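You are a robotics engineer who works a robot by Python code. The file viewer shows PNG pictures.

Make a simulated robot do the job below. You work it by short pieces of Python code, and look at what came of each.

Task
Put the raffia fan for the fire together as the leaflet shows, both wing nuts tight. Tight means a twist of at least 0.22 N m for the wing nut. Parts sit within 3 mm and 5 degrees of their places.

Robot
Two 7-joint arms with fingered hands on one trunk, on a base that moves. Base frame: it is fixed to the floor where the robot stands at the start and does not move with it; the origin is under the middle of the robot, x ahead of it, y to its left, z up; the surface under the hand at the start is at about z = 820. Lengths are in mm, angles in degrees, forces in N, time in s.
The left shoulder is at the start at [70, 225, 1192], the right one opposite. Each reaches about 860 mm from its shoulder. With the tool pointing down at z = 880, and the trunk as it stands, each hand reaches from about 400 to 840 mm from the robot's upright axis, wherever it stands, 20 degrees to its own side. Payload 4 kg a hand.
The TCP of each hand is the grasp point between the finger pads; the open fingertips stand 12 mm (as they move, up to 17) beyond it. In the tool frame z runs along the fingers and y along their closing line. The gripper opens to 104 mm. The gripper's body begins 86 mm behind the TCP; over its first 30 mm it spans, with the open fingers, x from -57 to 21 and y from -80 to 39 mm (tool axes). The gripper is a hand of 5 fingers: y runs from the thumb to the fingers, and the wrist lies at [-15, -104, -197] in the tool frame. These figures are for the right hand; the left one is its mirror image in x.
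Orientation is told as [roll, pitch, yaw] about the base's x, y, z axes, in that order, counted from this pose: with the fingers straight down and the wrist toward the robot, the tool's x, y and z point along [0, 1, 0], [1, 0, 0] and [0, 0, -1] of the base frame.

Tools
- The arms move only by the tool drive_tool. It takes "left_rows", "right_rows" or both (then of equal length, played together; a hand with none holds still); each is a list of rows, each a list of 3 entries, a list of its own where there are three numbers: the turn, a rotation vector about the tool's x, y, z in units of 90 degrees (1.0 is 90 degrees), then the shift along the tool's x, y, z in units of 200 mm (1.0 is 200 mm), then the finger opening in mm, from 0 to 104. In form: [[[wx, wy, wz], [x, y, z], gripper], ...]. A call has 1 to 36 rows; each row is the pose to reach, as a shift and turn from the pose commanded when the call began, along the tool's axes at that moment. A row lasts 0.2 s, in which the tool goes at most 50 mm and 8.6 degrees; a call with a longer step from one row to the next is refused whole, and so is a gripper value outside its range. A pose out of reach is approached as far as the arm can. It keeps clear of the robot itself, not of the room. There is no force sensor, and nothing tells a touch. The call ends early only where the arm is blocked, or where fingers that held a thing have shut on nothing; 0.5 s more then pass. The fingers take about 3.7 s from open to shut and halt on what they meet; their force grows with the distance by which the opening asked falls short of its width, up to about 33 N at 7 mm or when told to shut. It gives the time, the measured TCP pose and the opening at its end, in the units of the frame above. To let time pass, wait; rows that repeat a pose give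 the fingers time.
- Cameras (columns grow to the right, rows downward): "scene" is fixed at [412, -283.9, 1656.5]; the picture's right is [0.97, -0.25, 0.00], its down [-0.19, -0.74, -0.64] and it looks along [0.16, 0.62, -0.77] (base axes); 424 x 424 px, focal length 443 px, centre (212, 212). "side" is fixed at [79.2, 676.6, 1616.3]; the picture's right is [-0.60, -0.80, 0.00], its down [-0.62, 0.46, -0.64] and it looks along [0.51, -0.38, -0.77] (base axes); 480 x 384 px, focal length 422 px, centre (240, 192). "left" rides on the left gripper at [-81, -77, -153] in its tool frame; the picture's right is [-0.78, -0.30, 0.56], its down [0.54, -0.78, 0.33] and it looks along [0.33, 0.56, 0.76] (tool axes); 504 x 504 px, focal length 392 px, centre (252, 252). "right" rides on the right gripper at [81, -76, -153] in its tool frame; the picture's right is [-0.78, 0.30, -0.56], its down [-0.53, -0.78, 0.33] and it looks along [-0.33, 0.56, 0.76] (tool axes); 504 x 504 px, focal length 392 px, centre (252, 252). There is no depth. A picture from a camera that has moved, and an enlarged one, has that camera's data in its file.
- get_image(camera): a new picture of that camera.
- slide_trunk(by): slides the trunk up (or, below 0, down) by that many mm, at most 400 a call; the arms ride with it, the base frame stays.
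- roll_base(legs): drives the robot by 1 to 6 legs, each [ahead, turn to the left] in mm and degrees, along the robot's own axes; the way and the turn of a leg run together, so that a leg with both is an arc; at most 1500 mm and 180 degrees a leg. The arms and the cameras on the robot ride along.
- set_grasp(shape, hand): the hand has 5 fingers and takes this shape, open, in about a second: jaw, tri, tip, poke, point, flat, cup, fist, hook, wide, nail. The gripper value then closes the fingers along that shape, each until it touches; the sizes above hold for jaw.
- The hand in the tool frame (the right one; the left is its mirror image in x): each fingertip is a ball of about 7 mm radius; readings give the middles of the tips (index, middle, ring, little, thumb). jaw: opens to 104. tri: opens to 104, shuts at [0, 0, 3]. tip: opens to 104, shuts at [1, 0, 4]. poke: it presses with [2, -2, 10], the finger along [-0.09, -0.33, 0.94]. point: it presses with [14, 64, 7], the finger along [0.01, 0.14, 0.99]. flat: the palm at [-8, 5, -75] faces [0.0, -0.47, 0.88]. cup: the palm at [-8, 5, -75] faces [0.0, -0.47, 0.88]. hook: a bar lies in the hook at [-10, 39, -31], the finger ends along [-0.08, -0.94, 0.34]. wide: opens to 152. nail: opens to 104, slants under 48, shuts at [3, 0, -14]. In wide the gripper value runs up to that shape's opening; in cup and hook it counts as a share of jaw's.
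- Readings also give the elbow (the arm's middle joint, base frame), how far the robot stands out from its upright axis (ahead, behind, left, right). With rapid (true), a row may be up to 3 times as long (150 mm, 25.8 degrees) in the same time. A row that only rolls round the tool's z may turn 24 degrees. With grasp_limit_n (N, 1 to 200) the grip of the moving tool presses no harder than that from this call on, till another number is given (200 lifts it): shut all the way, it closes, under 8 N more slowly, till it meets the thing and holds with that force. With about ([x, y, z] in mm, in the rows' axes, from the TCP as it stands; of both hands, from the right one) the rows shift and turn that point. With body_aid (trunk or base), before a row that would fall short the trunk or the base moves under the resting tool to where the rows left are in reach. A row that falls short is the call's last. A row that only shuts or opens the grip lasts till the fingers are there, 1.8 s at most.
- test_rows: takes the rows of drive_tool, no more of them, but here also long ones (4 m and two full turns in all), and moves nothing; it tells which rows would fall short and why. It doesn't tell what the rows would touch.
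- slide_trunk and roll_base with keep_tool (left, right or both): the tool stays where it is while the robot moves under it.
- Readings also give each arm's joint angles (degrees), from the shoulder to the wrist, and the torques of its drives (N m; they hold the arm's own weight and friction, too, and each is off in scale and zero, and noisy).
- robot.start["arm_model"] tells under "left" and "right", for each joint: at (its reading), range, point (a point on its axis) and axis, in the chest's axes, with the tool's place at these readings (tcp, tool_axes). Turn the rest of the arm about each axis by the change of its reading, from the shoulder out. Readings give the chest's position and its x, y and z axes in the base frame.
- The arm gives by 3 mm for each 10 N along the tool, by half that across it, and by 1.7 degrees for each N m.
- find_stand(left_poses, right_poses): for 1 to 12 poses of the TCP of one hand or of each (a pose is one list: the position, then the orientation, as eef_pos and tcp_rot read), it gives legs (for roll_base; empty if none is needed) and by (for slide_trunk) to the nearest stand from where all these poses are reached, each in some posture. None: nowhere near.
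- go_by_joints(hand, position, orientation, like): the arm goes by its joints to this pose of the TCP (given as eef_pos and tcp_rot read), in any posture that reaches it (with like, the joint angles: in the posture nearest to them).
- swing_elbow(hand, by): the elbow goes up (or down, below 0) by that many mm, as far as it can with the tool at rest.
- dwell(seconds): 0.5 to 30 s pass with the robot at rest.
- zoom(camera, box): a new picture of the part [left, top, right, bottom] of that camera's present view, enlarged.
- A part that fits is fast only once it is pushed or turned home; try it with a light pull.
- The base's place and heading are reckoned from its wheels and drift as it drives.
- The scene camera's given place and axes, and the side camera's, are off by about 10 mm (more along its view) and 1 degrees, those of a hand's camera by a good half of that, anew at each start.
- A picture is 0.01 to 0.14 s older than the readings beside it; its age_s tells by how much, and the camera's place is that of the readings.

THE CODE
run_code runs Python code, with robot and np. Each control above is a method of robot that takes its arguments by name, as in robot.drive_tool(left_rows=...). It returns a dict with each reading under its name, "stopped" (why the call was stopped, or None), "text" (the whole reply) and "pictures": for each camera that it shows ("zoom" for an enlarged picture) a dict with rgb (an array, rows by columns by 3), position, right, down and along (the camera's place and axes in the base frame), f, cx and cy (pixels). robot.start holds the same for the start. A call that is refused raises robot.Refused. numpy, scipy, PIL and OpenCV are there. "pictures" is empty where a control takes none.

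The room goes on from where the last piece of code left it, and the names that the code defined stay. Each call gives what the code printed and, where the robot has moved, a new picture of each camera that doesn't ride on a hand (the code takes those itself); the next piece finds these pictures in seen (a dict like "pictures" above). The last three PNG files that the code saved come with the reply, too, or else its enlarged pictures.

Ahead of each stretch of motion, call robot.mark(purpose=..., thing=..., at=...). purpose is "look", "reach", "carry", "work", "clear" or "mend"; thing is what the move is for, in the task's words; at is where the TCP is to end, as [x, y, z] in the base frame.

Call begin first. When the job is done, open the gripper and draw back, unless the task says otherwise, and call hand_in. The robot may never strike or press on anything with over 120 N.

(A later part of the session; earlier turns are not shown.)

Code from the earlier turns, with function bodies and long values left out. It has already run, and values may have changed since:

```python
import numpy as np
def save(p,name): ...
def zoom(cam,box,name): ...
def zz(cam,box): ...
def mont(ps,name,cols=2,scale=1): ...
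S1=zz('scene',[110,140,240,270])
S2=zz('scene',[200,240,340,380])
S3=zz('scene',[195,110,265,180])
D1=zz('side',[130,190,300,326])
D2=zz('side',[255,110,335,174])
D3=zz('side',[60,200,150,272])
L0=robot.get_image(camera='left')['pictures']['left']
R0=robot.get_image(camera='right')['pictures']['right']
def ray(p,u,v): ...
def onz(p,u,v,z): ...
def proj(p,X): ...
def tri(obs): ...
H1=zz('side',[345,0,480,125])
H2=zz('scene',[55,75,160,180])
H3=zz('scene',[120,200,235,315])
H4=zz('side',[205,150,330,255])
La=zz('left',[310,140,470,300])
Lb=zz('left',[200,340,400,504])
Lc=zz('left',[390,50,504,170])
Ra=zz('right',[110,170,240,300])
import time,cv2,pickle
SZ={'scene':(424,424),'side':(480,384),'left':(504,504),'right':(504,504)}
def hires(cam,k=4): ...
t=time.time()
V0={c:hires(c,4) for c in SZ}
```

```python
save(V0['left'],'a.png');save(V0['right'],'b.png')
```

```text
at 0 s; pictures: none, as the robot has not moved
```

View /workdir/runs/start0/a.png

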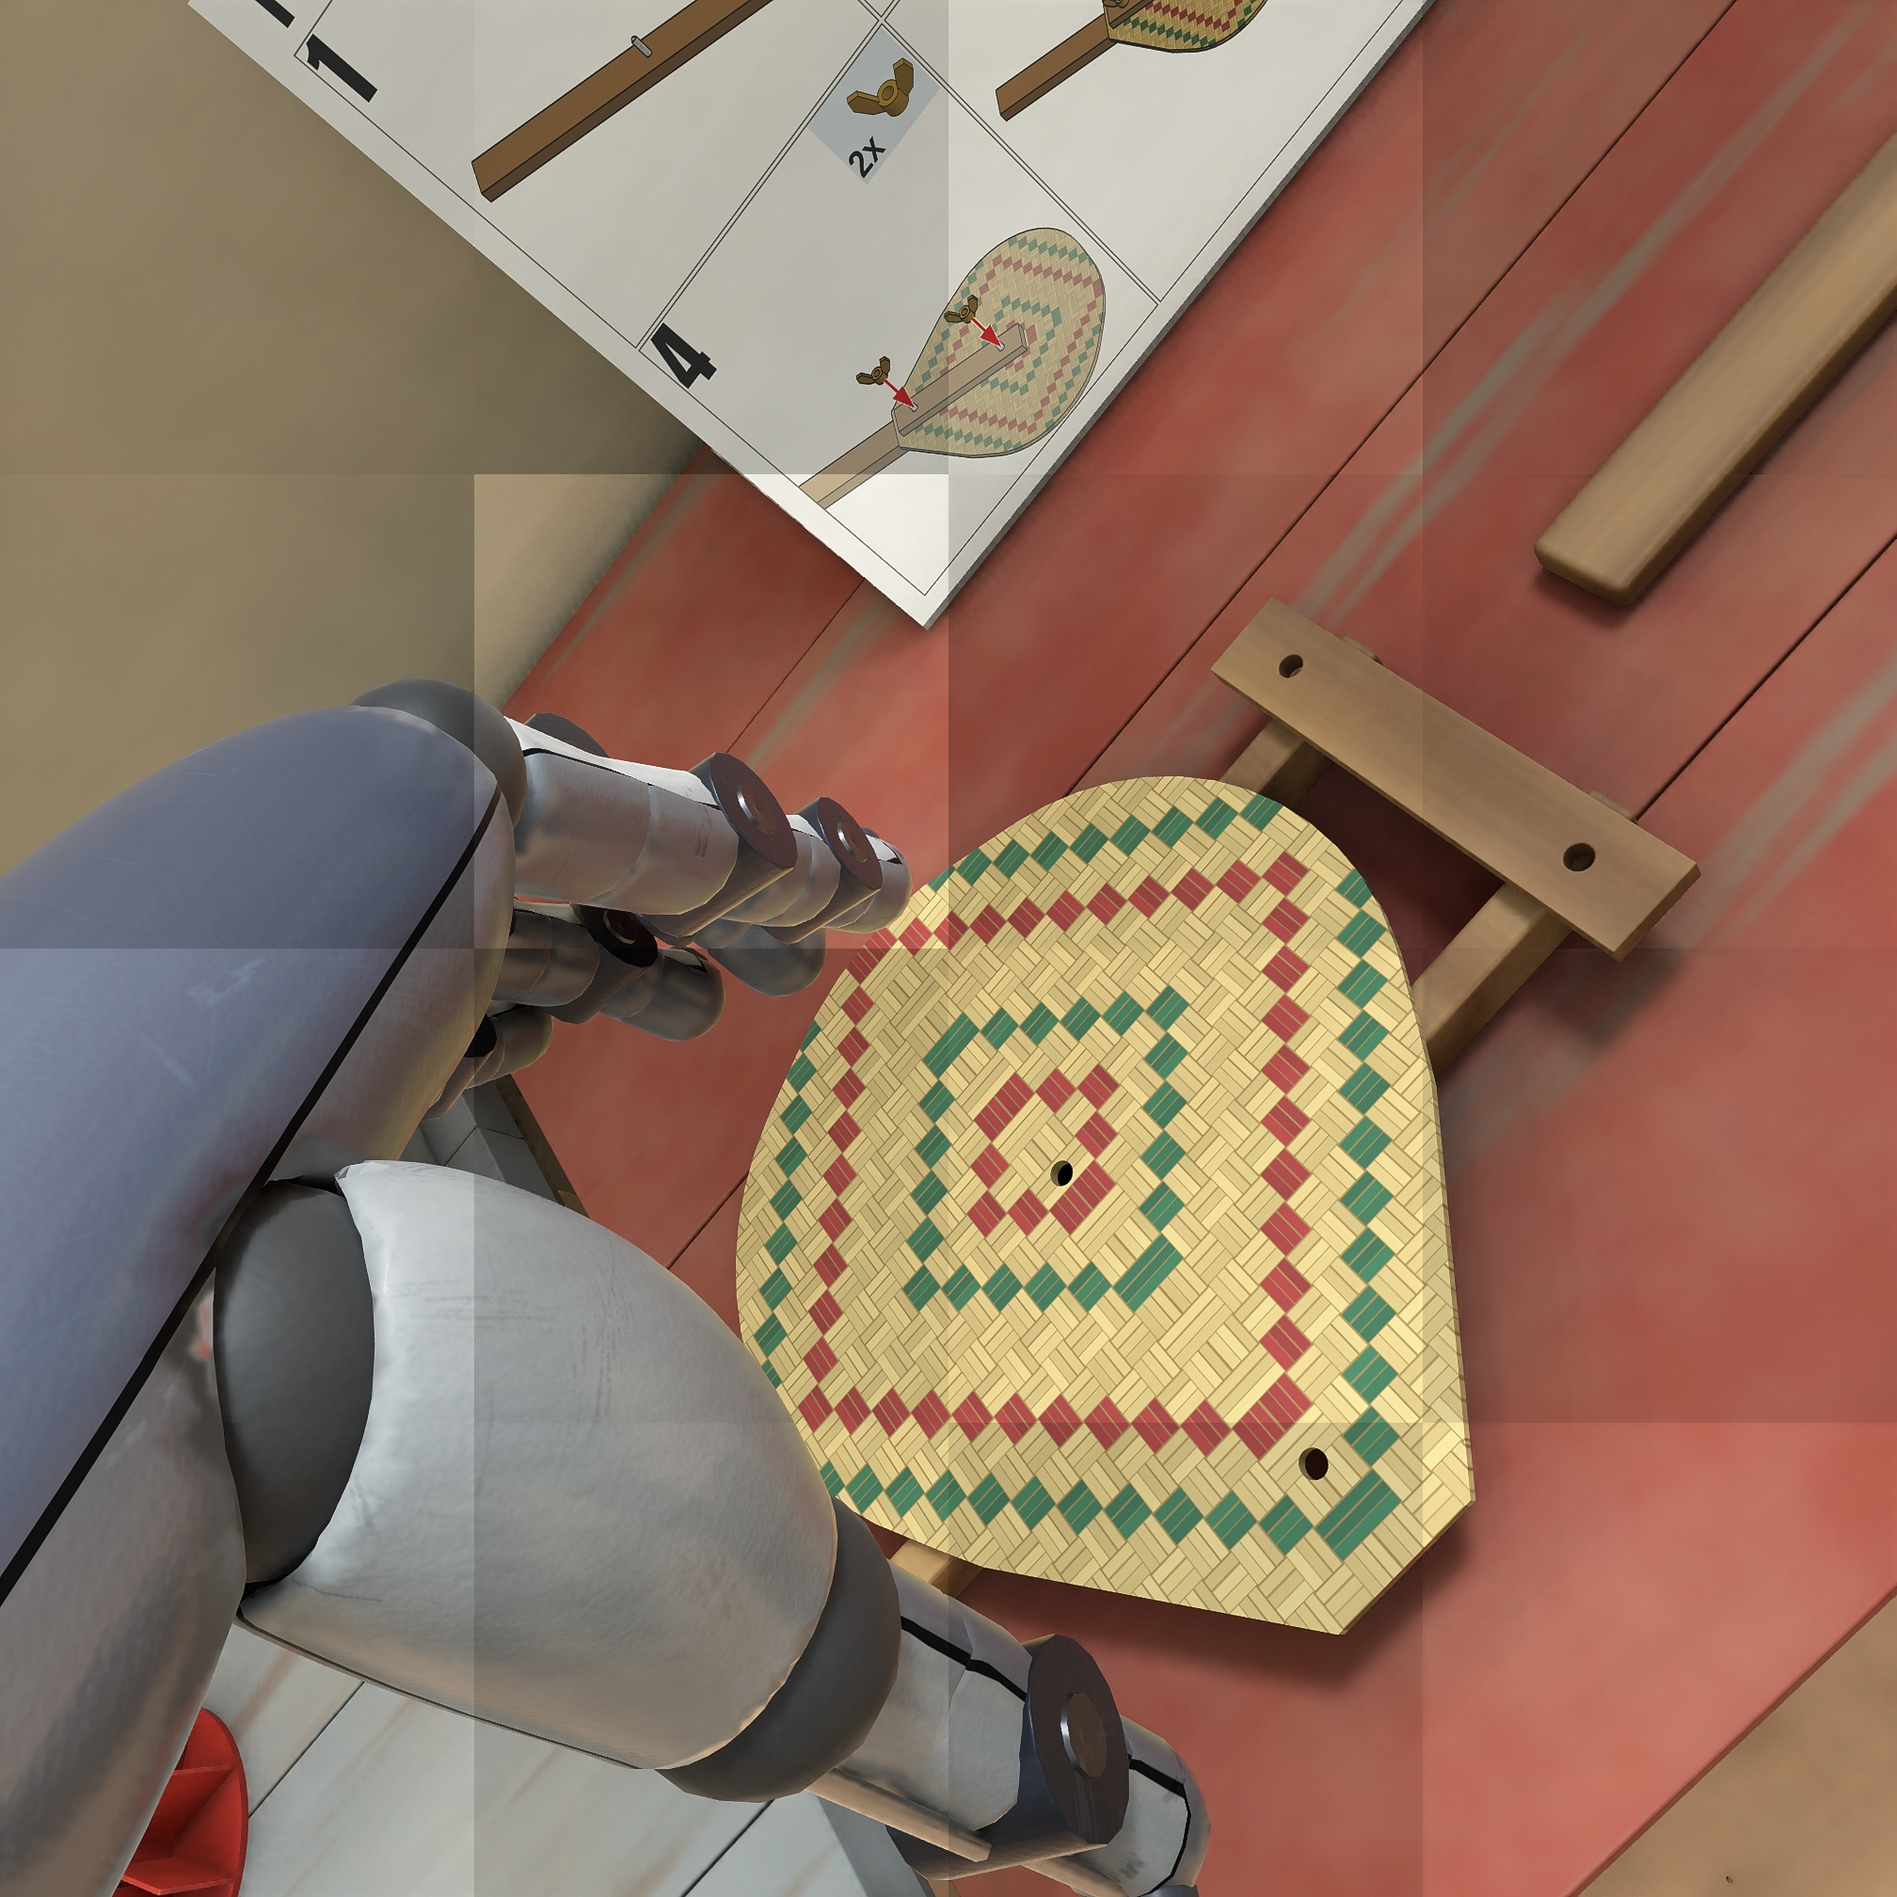

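View /workdir/runs/start0/b.png

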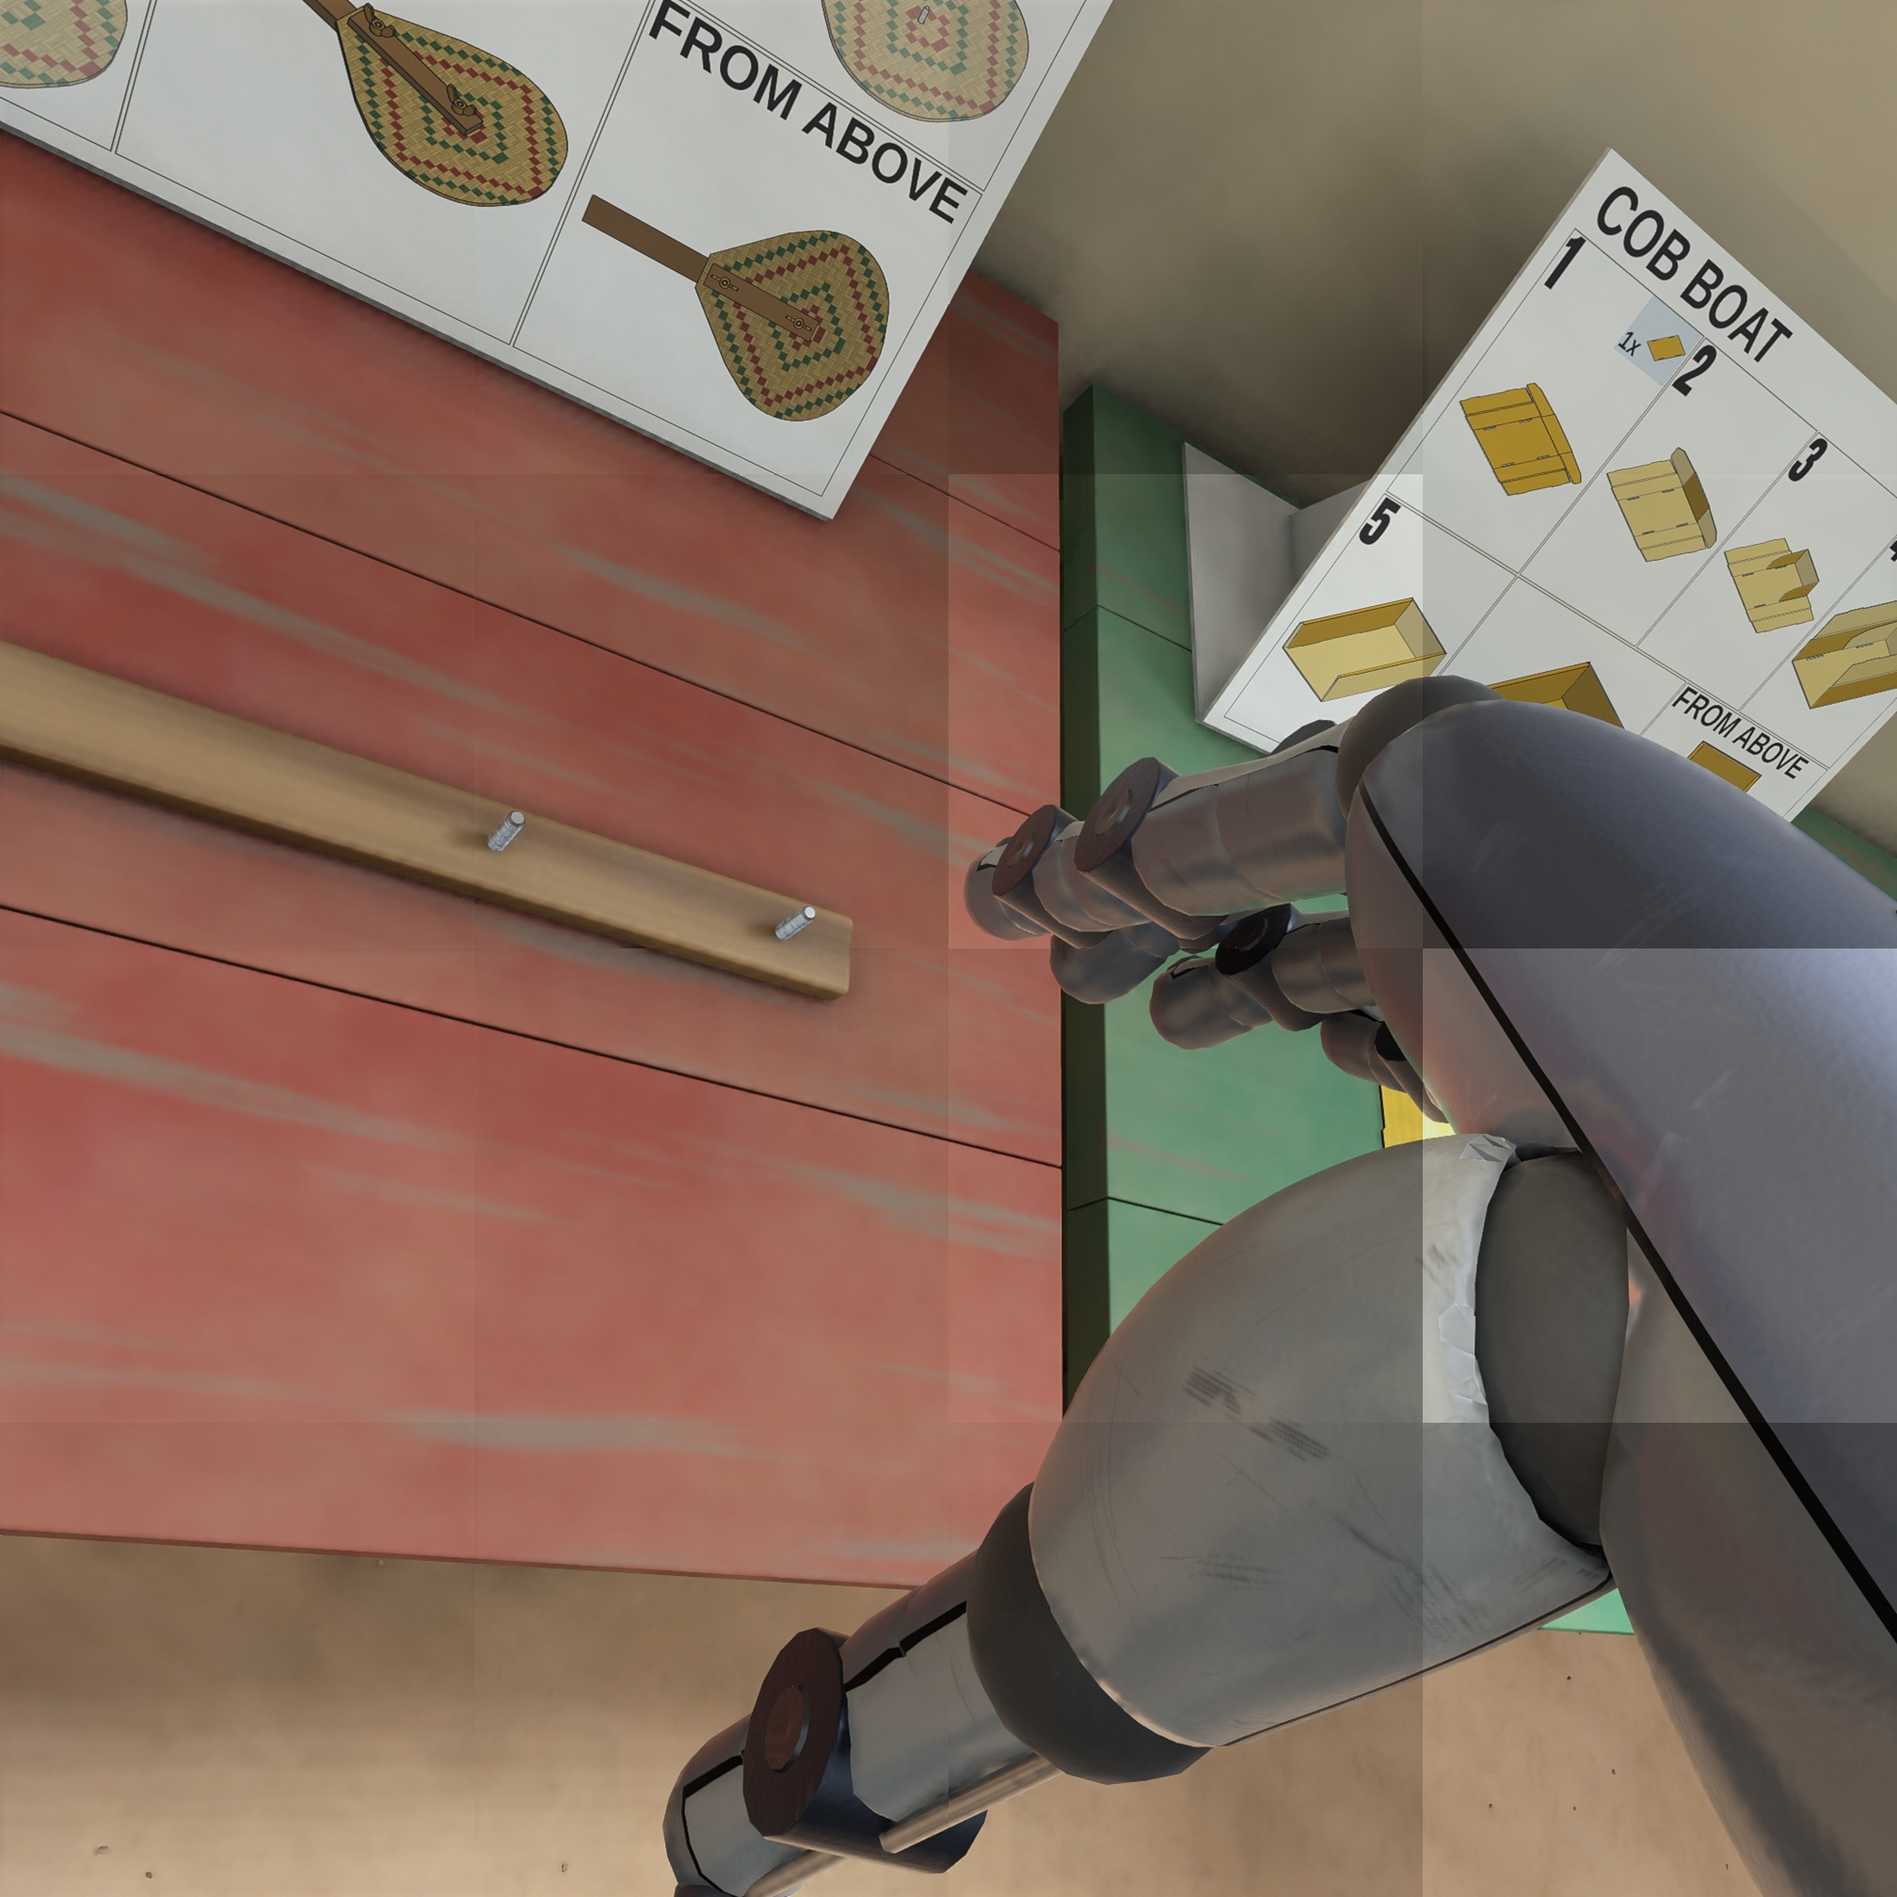

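```python
from scipy.spatial.transform import Rotation as Rot
from scipy.optimize import least_squares
k_=2016/1932
man={
'bladeC':dict(scene=(664,758.5),side=(805,1056),left=(1081,1194.5)),
'bladeN':dict(scene=(513,828.5),side=(970.5,1160.5),left=(1337.5,1491)),
'batF':dict(scene=(866.5,876.5),left=(1315,678)),
'batN':dict(side=(1046.5,903),left=(1608,873)),
'stud1':dict(scene=(1071,1223),side=(1166,598),right=(527,832.5)),
'stud2':dict(scene=(1204.5,1389),side=(1243.5,509),right=(824.5,929)),
'nutA':dict(scene=(935,523),side=(284,961)),
'nutB':dict(scene=(893.5,661),side=(548,925)),
'lBL':dict(scene=(1040,735),side=(622,768),left=(941,605)),
'lX1':dict(scene=(1289,694),side=(667,466),left=(898,20)),
'lX2':dict(scene=(1459,846),side=(801,360)),
'lBR':dict(scene=(1503,1202),right=(837,504),side=(993,424)),
'lB1':dict(side=(765,637),left=(1180,309),right=(116,155),scene=(1173,867)),
'lB2':dict(side=(886,524),right=(521,352),scene=(1325,1024)),
'lML':dict(side=(513,589),left=(649,355),scene=(1139,565)),
'lTL':dict(side=(380,390),left=(300,57),scene=(1252,372)),
'lMR':dict(side=(920,262),right=(1001,196)),
'tR1':dict(side=(1396,469),right=(1081,1189)),
'tR2':dict(side=(1209,394),scene=(1546,1541)),
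'tL3':dict(side=(244,1047),scene=(878,505)),
'tL2':dict(side=(448,1197),scene=(696,584)),
'tL1':dict(side=(678,1367),scene=(499,669)),
'tBL':dict(side=(65,915),scene=(1044,434)),
'cobBL':dict(side=(1156,283),right=(1248,729)),
'g1':dict(side=(1414,456),right=(1129,1219.5)),
'g3':dict(side=(1064,319),right=(1119,616)),
}
for n in man:
    for c in man[n]:
        if c in('left','right'): man[n][c]=tuple(np.array(man[n][c])*k_)
def crop(p,u,v,r=20,s=6,marks=(),label=None):
    M=np.array([[s,0,-(u-r)*s+ (s-1)/2],[0,s,-(v-r)*s+(s-1)/2]],float)
    im=cv2.warpAffine(np.asarray(p['rgb']).astype('uint8'),M,(int(2*r*s),int(2*r*s)),flags=cv2.INTER_CUBIC)
    for (a,b) in marks:
        x,y=int(round((a-u+r)*s-.5)),int(round((b-v+r)*s-.5))
        for dx,dy in((1,0),(-1,0),(0,1),(0,-1)): cv2.line(im,(x+3*dx,y+3*dy),(x+9*dx,y+9*dy),(0,255,255),1)
    if label: cv2.putText(im,label,(2,12),0,0.45,(0,0,255),1)
    return im
ims=[crop(V0[c],*uv,r=12,s=6,marks=[uv],label=n+' '+c) for n in man for c,uv in man[n].items()]
mont(ims,'m.png',10)
```

```text
at 0 s; pictures: m.png
```

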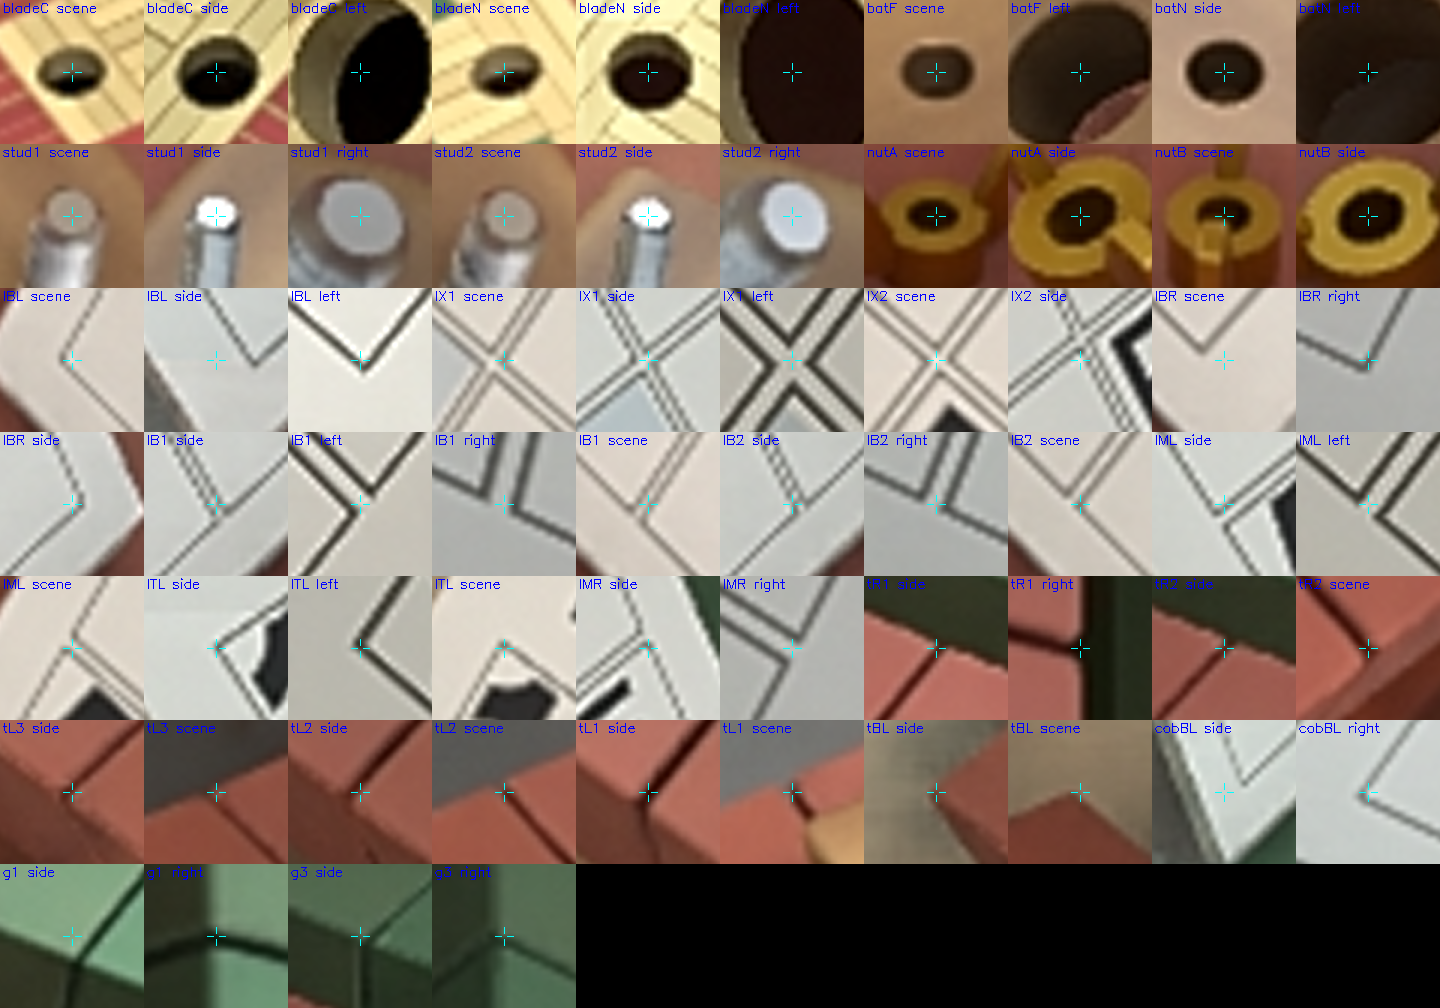

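```python
fix={('lBL','side'):(6.3,1),('lBL','scene'):(-1.7,0),('lBL','left'):(.5,1.7),('lX1','scene'):(-2,.5),('lX1','side'):(-.5,0),('lX2','side'):(0,-3),('lBR','scene'):(-3.7,-1.5),('lBR','right'):(0,1.7),('lBR','side'):(2,.7),('lB1','side'):(.7,2),('lB1','left'):(.5,0),('lB1','right'):(-.7,0),('lB1','scene'):(-1.5,1.8),('lB2','side'):(1.7,1),('lB2','scene'):(-1,-.8),('lML','side'):(-1,2.6),('lML','left'):(0,.7),('lML','scene'):(-.6,-.7),('lMR','side'):(-.8,-1),('lMR','right'):(0,.4),('tL3','side'):(-.8,.7),('tL2','side'):(-1.7,.7),('tL1','side'):(-.5,2),('tL1','scene'):(-.3,-.8),('cobBL','side'):(3.3,-1.3),('cobBL','right'):(-.7,1),('g1','side'):(1,4.3),('g3','side'):(.5,1.7),('tL3','scene'):(-1.3,.8)}
for (n,c),d in fix.items(): man[n][c]=tuple(np.array(man[n][c])+d)
VIEWS={}  # name -> nominal picture dict (with cam, stand)
OBS=[]    # (view, point, u, v, sigma_px)
ZG={}     # point -> z group
STAND=0
def addview(name,p,cam=None):
    q=dict(p); q['cam']=cam or p['cam']; q['stand']=STAND; q['name']=name; VIEWS[name]=q; return q
for c in V0: V0[c]=addview(c+'0',V0[c])
for n in man:
    for c,uv in man[n].items(): OBS.append((c+'0',n,uv[0],uv[1],0.6))
for n in man:
    if n[0]=='t': ZG[n]='table'
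ZG.update(bladeC='blade',bladeN='blade',batF='bat',batN='bat',stud1='stud',stud2='stud',nutA='nut',nutB='nut',lBL='lb',lBR='lb',lB1='lb',lB2='lb',lX1='lm',lX2='lm',lML='lm',lMR='lm',g1='g',g3='g')
CAL={c:np.zeros(6) for c in SZ}; VN={}; SD={0:np.zeros(3)}; SC={0:np.zeros(3)}; PT={}; ZV={}
def camR(p):
    R=np.array([p['right'],p['down'],p['along']],float).T
    U,_,Vt=np.linalg.svd(R);return U@Vt
def corr(p,cam=None,cal=None,vn=None,sd=None):
    cam=cam or p['cam'];c=CAL[cam] if cal is None else cal
    R=camR(p);o=np.array(p['position'],float)+R@c[3:];R=R@Rot.from_rotvec(c[:3]).as_matrix()
    if cam in('left','right'):
        v=VN.get(p.get('name'),np.zeros(6)) if vn is None else vn
        o=o+v[3:];R=Rot.from_rotvec(v[:3]).as_matrix()@R
        st=p.get('stand',STAND)
        s=SD.get(st,np.zeros(3)) if sd is None else sd
        Q=Rot.from_rotvec([0,0,s[2]]).as_matrix();c0=SC.get(st,np.zeros(3))
        o=Q@(o-c0)+c0+np.array([s[0],s[1],0]);R=Q@R
    q=dict(p);q.update(position=o,right=R[:,0],down=R[:,1],along=R[:,2]);return q
def BA(verbose=True,zprior={'table':(820,3)}):
    vs=sorted({o[0] for o in OBS});hv=[v for v in vs if VIEWS[v]['cam'] in('left','right')]
    from collections import Counter
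    cnt=Counter(o[1] for o in OBS);ps=sorted(n for n in cnt if cnt[n]>=2);ob=[o for o in OBS if cnt[o[1]]>=2]
    gs=sorted({ZG[n] for n in ps if n in ZG});sts=sorted({VIEWS[v]['stand'] for v in hv}-{0})
    for n in ps:
        if n not in PT: PT[n]=tri([(corr(VIEWS[o[0]]),o[2],o[3]) for o in ob if o[1]==n])[0]
    cams=list(SZ)
    x0=np.concatenate([CAL[c] for c in cams]+[VN.get(v,np.zeros(6)) for v in hv]+[SD.get(s,np.zeros(3)) for s in sts]+[PT[n] for n in ps]+[[np.mean([PT[n][2] for n in ps if ZG.get(n)==g]) for g in gs]])
    pi={n:i for i,n in enumerate(ps)}
    byv={v:(np.array([pi[o[1]] for o in ob if o[0]==v]),np.array([o[2:5] for o in ob if o[0]==v],float)) for v in vs}
    zi=np.array([pi[n] for n in ps if n in ZG]);zg=np.array([gs.index(ZG[n]) for n in ps if n in ZG])
    def un(x):
        i=24;cal=dict(zip(cams,x[:24].reshape(4,6)));vn=dict(zip(hv,x[i:i+6*len(hv)].reshape(-1,6)));i+=6*len(hv)
        sd=dict(zip(sts,x[i:i+3*len(sts)].reshape(-1,3)));sd[0]=np.zeros(3);i+=3*len(sts)
        return cal,vn,sd,x[i:i+3*len(ps)].reshape(-1,3),x[i+3*len(ps):]
    def res(x,split=False):
        cal,vn,sd,P,z=un(x);r=[];per={}
        for v in vs:
            p=VIEWS[v];q=corr(p,cal=cal[p['cam']],vn=vn.get(v),sd=sd.get(p['stand']));ii,uv=byv[v]
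            d=P[ii]-q['position'];w=d@q['along']
            e=np.stack([q['cx']+q['f']*(d@q['right'])/w-uv[:,0],q['cy']+q['f']*(d@q['down'])/w-uv[:,1]],1)
            per[v]=e;e=e/uv[:,2:3];n=np.linalg.norm(e,axis=1,keepdims=True);e=e/(1+(n/3)**2)**.25;r.append(e.ravel())
        for c in cams:
            s=1 if c in('scene','side') else .55
            r.append(cal[c]/(np.array([.011,.011,.011,6,6,10])*s))
        for v in hv: r.append(vn[v]/np.array([.0012]*3+[.5]*3))
        for s in sts: r.append(sd[s]/np.array([15,15,.03]))
        r.append((P[zi,2]-z[zg])/.2)
        for g,(m,s) in zprior.items(): r.append([(z[gs.index(g)]-m)/s])
        return per if split else np.concatenate(r)
    so=least_squares(res,x0,x_scale='jac')
    cal,vn,sd,P,z=un(so.x);CAL.update(cal);VN.update(vn);SD.update(sd);PT.update(dict(zip(ps,P)));ZV.update(dict(zip(gs,z)))
    if verbose:
        for v,e in res(so.x,True).items():
            n=np.linalg.norm(e,axis=1);print(v,len(n),'rms %.2f'%np.sqrt((n**2).mean()),'max',ps[byv[v][0][n.argmax()]],'%.1f'%n.max(), (np.round(np.degrees(VN[v][:3]),2).tolist(),VN[v][3:]) if v in VN else '')
        for c in cams: print(c,np.round(np.degrees(CAL[c][:3]),2).tolist(),CAL[c][3:])
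        print({g:round(float(v),1) for g,v in ZV.items()},{s:(SD[s][:2],round(float(np.degrees(SD[s][2])),2)) for s in sts})
BA()
for n in PT: print(n,PT[n])
```

```text
left0 9 rms 0.22 max lB1 0.5 ([0.01, 0.01, -0.0], array([ 0.1, -0. , -0. ]))
right0 10 rms 0.22 max cobBL 0.4 ([-0.01, -0.03, 0.01], array([ 0.,  0., -0.]))
scene0 20 rms 0.34 max lTL 0.7 
side0 25 rms 0.31 max cobBL 0.7 
scene [-0.41, -0.22, 0.54] [ -3.7  -3.4 -11.4]
side [0.15, 0.18, 0.01] [ 4.   3.1 -8.3]
left [-0.22, -0.12, 0.33] [ 0.7 -1.6  6.7]
right [0.63, 0.56, -0.01] [-1.3 -0.1  4. ]
{'bat': 852.3, 'blade': 848.6, 'g': 801.0, 'lb': 833.4, 'lm': 946.4, 'nut': 830.2, 'stud': 854.2, 'table': 821.5} {}
batF [574.4 343.8 852.3]
batN [475.5 310.9 852.3]
bladeC [477.1 471.  848.6]
bladeN [377.8 438.  848.6]
cobBL [ 924.  -171.1  814.6]
g1 [ 652.2 -187.3  801. ]
g3 [944.7 -88.8 801. ]
lB1 [757.5 316.4 833.4]
lB2 [799.9 189.5 833.4]
lBL [715.2 442.7 833.4]
lBR [841.9  63.3 833.4]
lML [777.5 463.4 946.4]
lMR [904.   84.2 946.4]
lTL [ 839.9  484.3 1059.1]
lX1 [819.7 337.  946.5]
lX2 [862.  210.4 946.3]
nutA [711.1 664.6 830.2]
nutB [644.4 535.6 830.2]
stud1 [616.3  98.6 854.1]
stud2 [649.   -0.4 854.2]
tBL [823.8 752.5 821.5]
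tL1 [386.2 606.4 821.5]
tL2 [532.3 655.2 821.5]
tL3 [678.2 704.2 821.5]
tR1 [ 639.1 -148.1  821.5]
tR2 [784.9 -98.  821.5]
at 0 s; pictures: none, as the robot has not moved
```

```python
TH=np.radians(18.5);EA=np.array([np.cos(TH),np.sin(TH),0]);EB=np.array([-np.sin(TH),np.cos(TH),0]);EZ=np.array([0,0,1.])
RT=np.array([EA,EB,EZ]).T
def T2B(v): return RT@np.array(v,float)
def B2T(v): return RT.T@np.array(v,float)
def projN(p,X):
    q=X-np.array(p['position']);z=q@np.array(p['along'])
    return p['cx']+p['f']*(q@np.array(p['right']))/z,p['cy']+p['f']*(q@np.array(p['down']))/z
def ortho(p,a0,a1,b0,b1,z,s=2,grid=50):
    # picture: up=+a, left=+b
    aa=a1-(np.arange(int((a1-a0)*s))+.5)/s;bb=b1-(np.arange(int((b1-b0)*s))+.5)/s
    X=aa[:,None,None]*EA+bb[None,:,None]*EB+z*EZ
    u,v=projN(p,X);im=cv2.remap(np.asarray(p['rgb']).astype('uint8'),(u-.5).astype('float32'),(v-.5).astype('float32'),cv2.INTER_CUBIC)
    if grid:
        for a in range(int(np.ceil(a0/grid))*grid,int(a1),grid):
            y=int((a1-a)*s);im[y:y+1,::4]=(0,255,255);cv2.putText(im,str(a),(2,y-2),0,.4,(0,255,255),1)
        for b in range(int(np.ceil(b0/grid))*grid,int(b1),grid):
            x=int((b1-b)*s);im[::4,x:x+1]=(0,255,255);cv2.putText(im,str(b),(x+2,12),0,.4,(0,255,255),1)
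    return im
C0={c:corr(V0[c]) for c in V0}
for n in PT: print(n,B2T(PT[n]))
mont([ortho(C0['side'],400,1050,-400,500,848.6,1.6)],'a.png',1)
mont([ortho(C0[c],450,750,90,460,848.6,2) for c in('left','scene')],'b.png',2)
def zat(cam,X,half=None,k=6):
    W,H=SZ[cam]
    if cam in('scene','side'): p0=dict(robot.start['pictures'][cam])
    else: p0=dict(robot.get_image(camera=cam)['pictures'][cam])
    p0['cam']=cam;u,v=proj(corr(p0),X)
    u=np.clip(u,W/k/2,W-W/k/2);v=np.clip(v,H/k/2,H-H/k/2)
    p=dict(zz(cam,[float(u-W/k/2),float(v-H/k/2),float(u+W/k/2),float(v+H/k/2)]));p['cam']=cam;p['stand']=STAND;return p
def cropat(p,X,mm=25,size=420,marks=(),label=None):
    q=corr(p);u,v=proj(q,X);r=mm*q['f']/((np.array(X)-q['position'])@q['along']);s=size/(2*r)
    im=crop(q,u,v,r,s,[proj(q,m) for m in marks],label)
    o=dict(p);o.update(rgb=im,f=p['f']*s,cx=(p['cx']-(u-r))*s,cy=(p['cy']-(v-r))*s);return o
cs=[cropat(zat(c,PT[n]),PT[n],22,350) for n in('nutA','nutB','stud1','stud2') for c in('scene','side')]
mont(cs,'c.png',4)
```

```text
batF [653.8 143.7 852.3]
batN [549.5 144.  852.3]
bladeC [601.9 295.2 848.6]
bladeN [497.3 295.5 848.6]
cobBL [ 821.9 -455.5  814.6]
g1 [ 559.1 -384.6  801. ]
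g3 [ 867.7 -383.9  801. ]
lB1 [818.8  59.7 833.4]
lB2 [818.7 -74.1 833.4]
lBL [818.8 192.9 833.4]
lBR [ 818.5 -207.1  833.4]
lML [884.4 192.8 946.4]
lMR [ 884.  -207.   946.4]
lTL [ 950.2  192.7 1059.1]
lX1 [884.3  59.5 946.5]
lX2 [884.2 -73.9 946.3]
nutA [885.2 404.6 830.2]
nutB [781.1 303.4 830.2]
stud1 [ 615.7 -102.1  854.1]
stud2 [ 615.3 -206.3  854.2]
tBL [1020.1  452.2  821.5]
tL1 [558.7 452.6 821.5]
tL2 [712.7 452.4 821.5]
tL3 [866.6 452.6 821.5]
tR1 [ 559.  -343.2  821.5]
tR2 [ 713.2 -342.   821.5]
at 0 s; pictures: a.png, b.png, c.png
```

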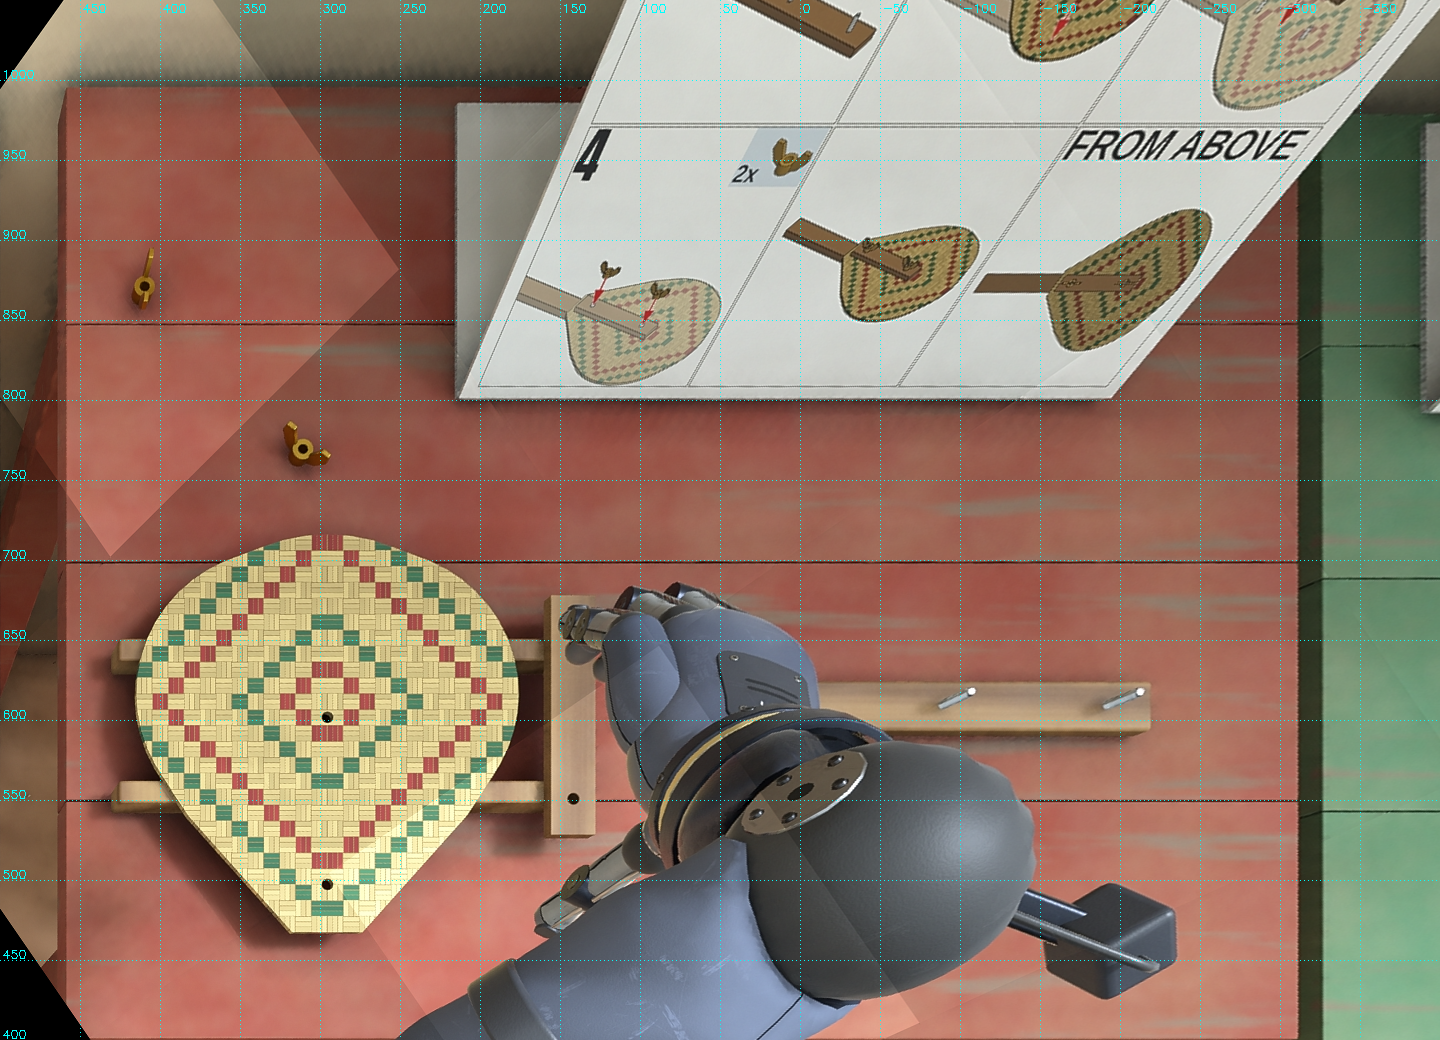

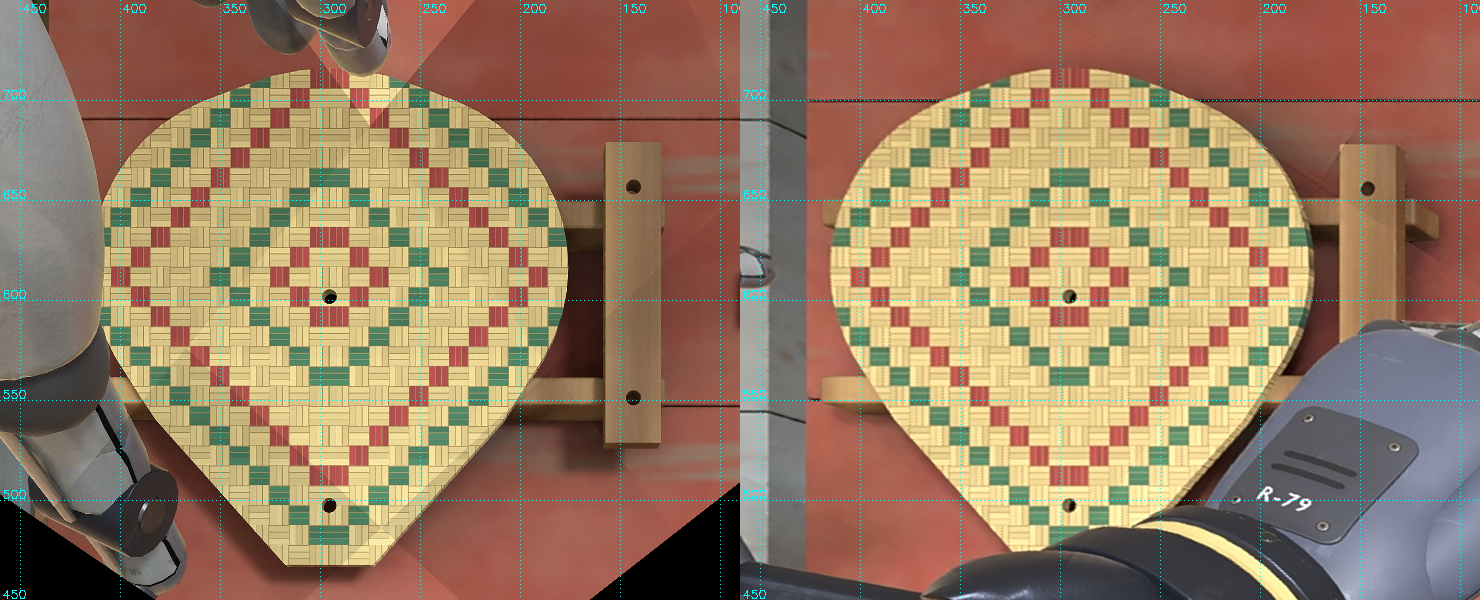

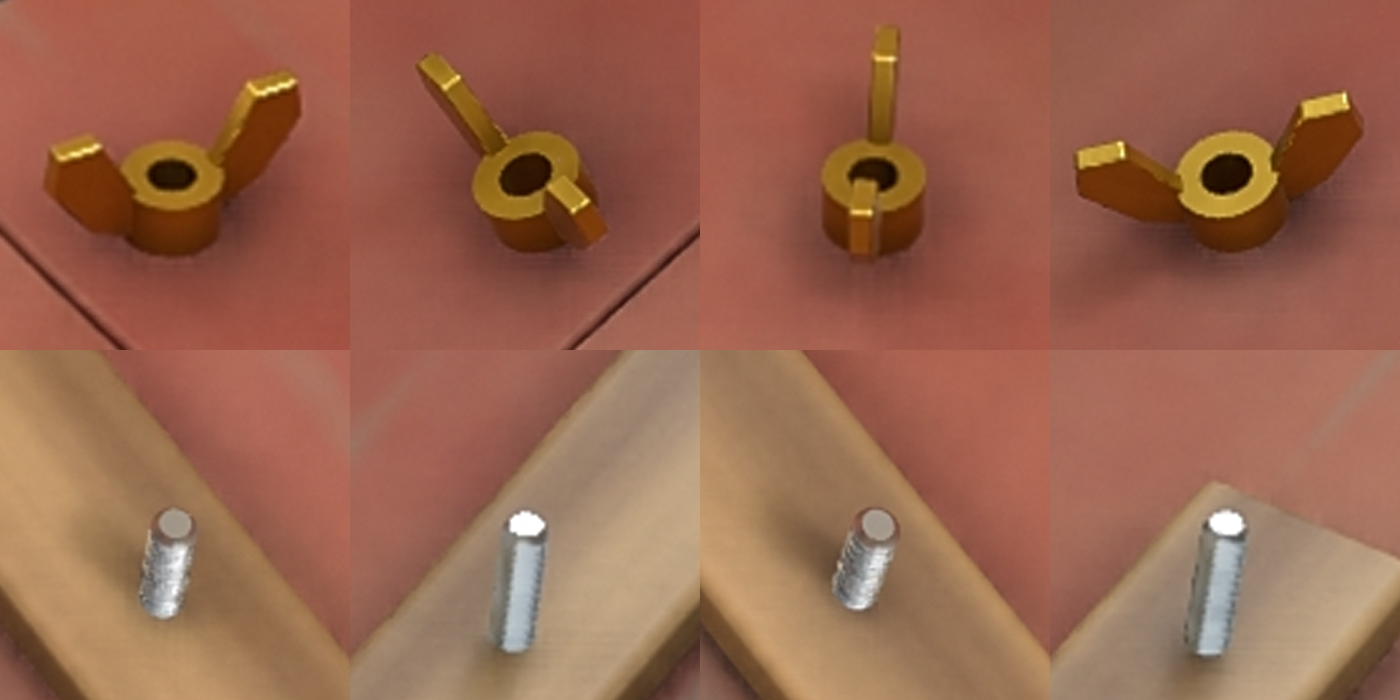

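```python
AM=robot.start['arm_model']
R00=np.array([[0,1,0],[1,0,0],[0,0,-1.]]).T
def rpy2R(r): return Rot.from_euler('xyz',r,degrees=True).as_matrix()@R00
def R2rpy(R): return Rot.from_matrix(R@R00.T).as_euler('xyz',degrees=True)
def rod(a,t):
    K=np.array([[0,-a[2],a[1]],[a[2],0,-a[0]],[-a[1],a[0],0]]);return np.eye(3)+np.sin(t)*K+(1-np.cos(t))*K@K
_A={h:(np.array(AM[h]['at']),np.array(AM[h]['point']),np.array(AM[h]['axis'])/np.linalg.norm(AM[h]['axis'],axis=1,keepdims=True),np.array(AM[h]['tcp']),np.array(AM[h]['tool_axes']).T,np.array(AM[h]['range'])) for h in AM}
def fk(h,q):
    at,P,A,tcp,TA,_=_A[h];R=np.eye(3);t=np.zeros(3);ps=[];axs=[]
    for i in range(7):
        ps.append(R@P[i]+t);axs.append(R@A[i]);Ri=rod(A[i],np.radians(q[i]-at[i]));t=t+R@(P[i]-Ri@P[i]);R=R@Ri
    return R@tcp+t,R@TA,np.array(ps),np.array(axs)
# blade outline
im=ortho(C0['side'],450,730,165,425,848.6,2,0);hsv=cv2.cvtColor(im,cv2.COLOR_RGB2HSV)
half=[(467,22),(520,67),(570,106),(590,116),(615,120),(640,117),(660,108),(680,91),(700,61),(711,33),(716,0)]
poly=np.array([(a,295.3+w) for a,w in half]+[(a,295.3-w) for a,w in half[::-1]],'float32')
m=cv2.moments(poly);print('centroid',m['m10']/m['m00'],m['m01']/m['m00'],m['m00'])
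cv2.polylines(im,[np.int32(np.stack([(425-poly[:,1])*2,(730-poly[:,0])*2],1))],True,(0,0,255),1)
cs=[cropat(zat('side',T2B([555,425,835])),T2B([555,420,838]),28,480),cropat(zat('scene',T2B([650,135,840])),T2B([660,135,840]),32,480),cropat(zat('left',T2B([530,144,850])),T2B([535,144,848]),24,480),cropat(zat('scene',T2B([560,200,848])),T2B([560,195,846]),24,480),cropat(zat('right',T2B([615,-215,838])),T2B([615,-215,838]),28,480)]
mont(cs+[im],'a.png',3)
```

```text
centroid 601.1674893257873 295.2999949554829 42350.99676513672
at 0 s; pictures: a.png
```

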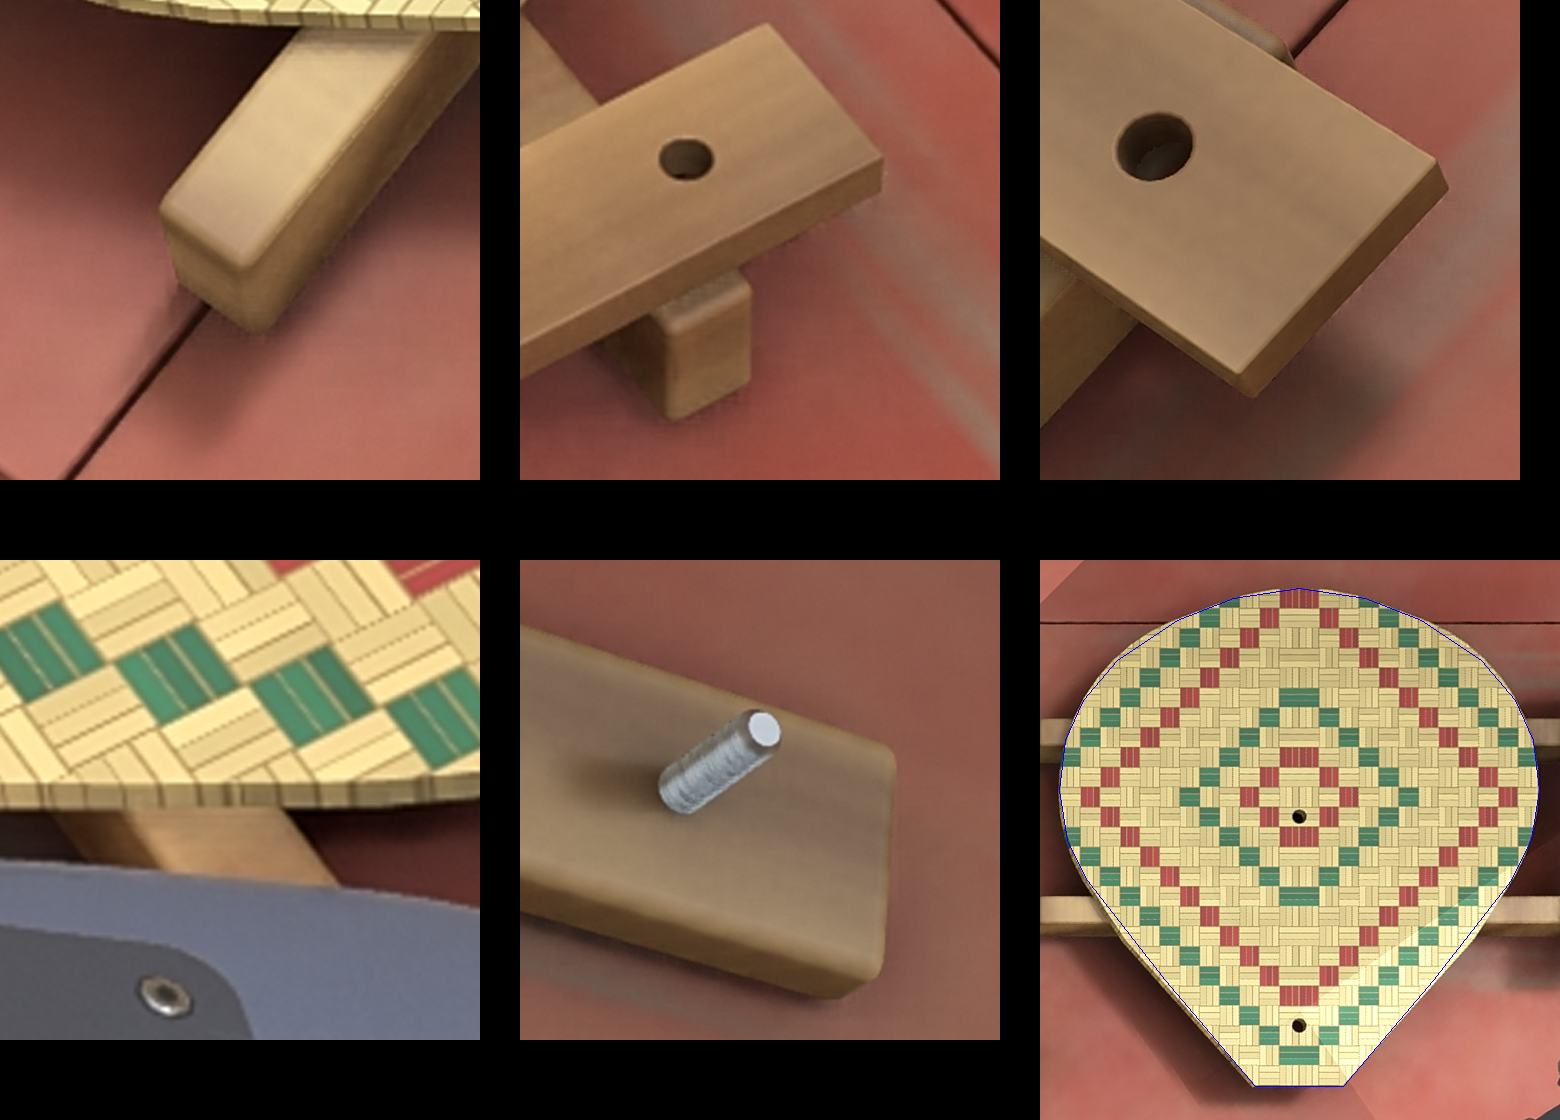

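```python
def vlen(p,top,bot,ztop):
    q=corr(p);X=onz(q,*top,ztop);zs=np.arange(ztop-40,ztop,.05);e=[np.linalg.norm(proj(q,[X[0],X[1],z])-bot) for z in zs]
    return B2T(X),round(ztop-zs[np.argmin(e)],1),round(min(e),1)
print('batten',vlen(cs[1],(883-520,156),(881-520,193),852.3),vlen(cs[2],(1436-1040,158),(1449-1040,189),852.3))
print('blade',vlen(cs[3],(150,783-560),(153,808-560),848.6))
print('stud',vlen(cs[4],(764-520,729-560),(682-520,789-560),854.2))
print('handle',vlen(cs[4],(700-520,935-560),(678-520,965-560),834))
print('rail',B2T(onz(corr(cs[0]),160,215,844.6)),B2T(onz(corr(cs[0]),240,272,844.6)),B2T(onz(corr(cs[1]),668-520,335,844.6)),B2T(onz(corr(cs[1]),752-520,290,844.6)))
print('handle end',B2T(onz(corr(cs[4]),897-520,748-560,834)),B2T(onz(C0['left'],1565*k_,553*k_,834)),B2T(onz(C0['left'],1650*k_,603*k_,834)))
nc=[cropat(zat(c,PT[n]),PT[n],22,350) for n in('nutA','nutB') for c in('scene','side')]
for i,(s,d) in enumerate([((76,147),(568-350,194)),((272,83),(437-350,72)),((886-700,42),(1101-1050,155)),((864-700,195),(1325-1050,106))]):
    X,e=tri([(corr(nc[i//2*2]),*s),(corr(nc[i//2*2+1]),*d)]);r=B2T(X-PT['nutA' if i<2 else 'nutB']);print(B2T(X),e,r,np.degrees(np.arctan2(r[1],r[0])).round(1))
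```

```text
batten (array([676. , 129.8, 852.3]), np.float64(7.9), np.float64(0.9)) (array([527.4, 130.1, 852.3]), np.float64(8.2), np.float64(1.5))
blade (array([552.7, 199.9, 848.6]), np.float64(4.1), np.float64(0.5))
stud (array([ 615.1, -206.3,  854.2]), np.float64(19.4), np.float64(0.5))
handle (array([ 597.9, -210.8,  834. ]), np.float64(7.0), np.float64(12.7))
rail [562.2 424.6 844.6] [550.3 424.6 844.6] [639.1 125.5 844.6] [652.4 125.6 844.6]
handle end [ 629.6 -235.   834. ] [630.   75.2 834. ] [599.9  76.9 834. ]
[871.  406.2 840.2] [0.0, 0.0] [-14.2   1.6  10. ] 173.5
[898.7 403.1 839.9] [0.1, 0.1] [13.5 -1.5  9.7] -6.3
[789.6 314.  840.2] [0.1, 0.1] [ 8.6 10.5 10. ] 50.9
[771.9 292.7 840.3] [0.2, 0.2] [ -9.2 -10.8  10.1] -130.5
at 0 s; pictures: 112_zoom.png, 113_zoom.png, 114_zoom.png
```

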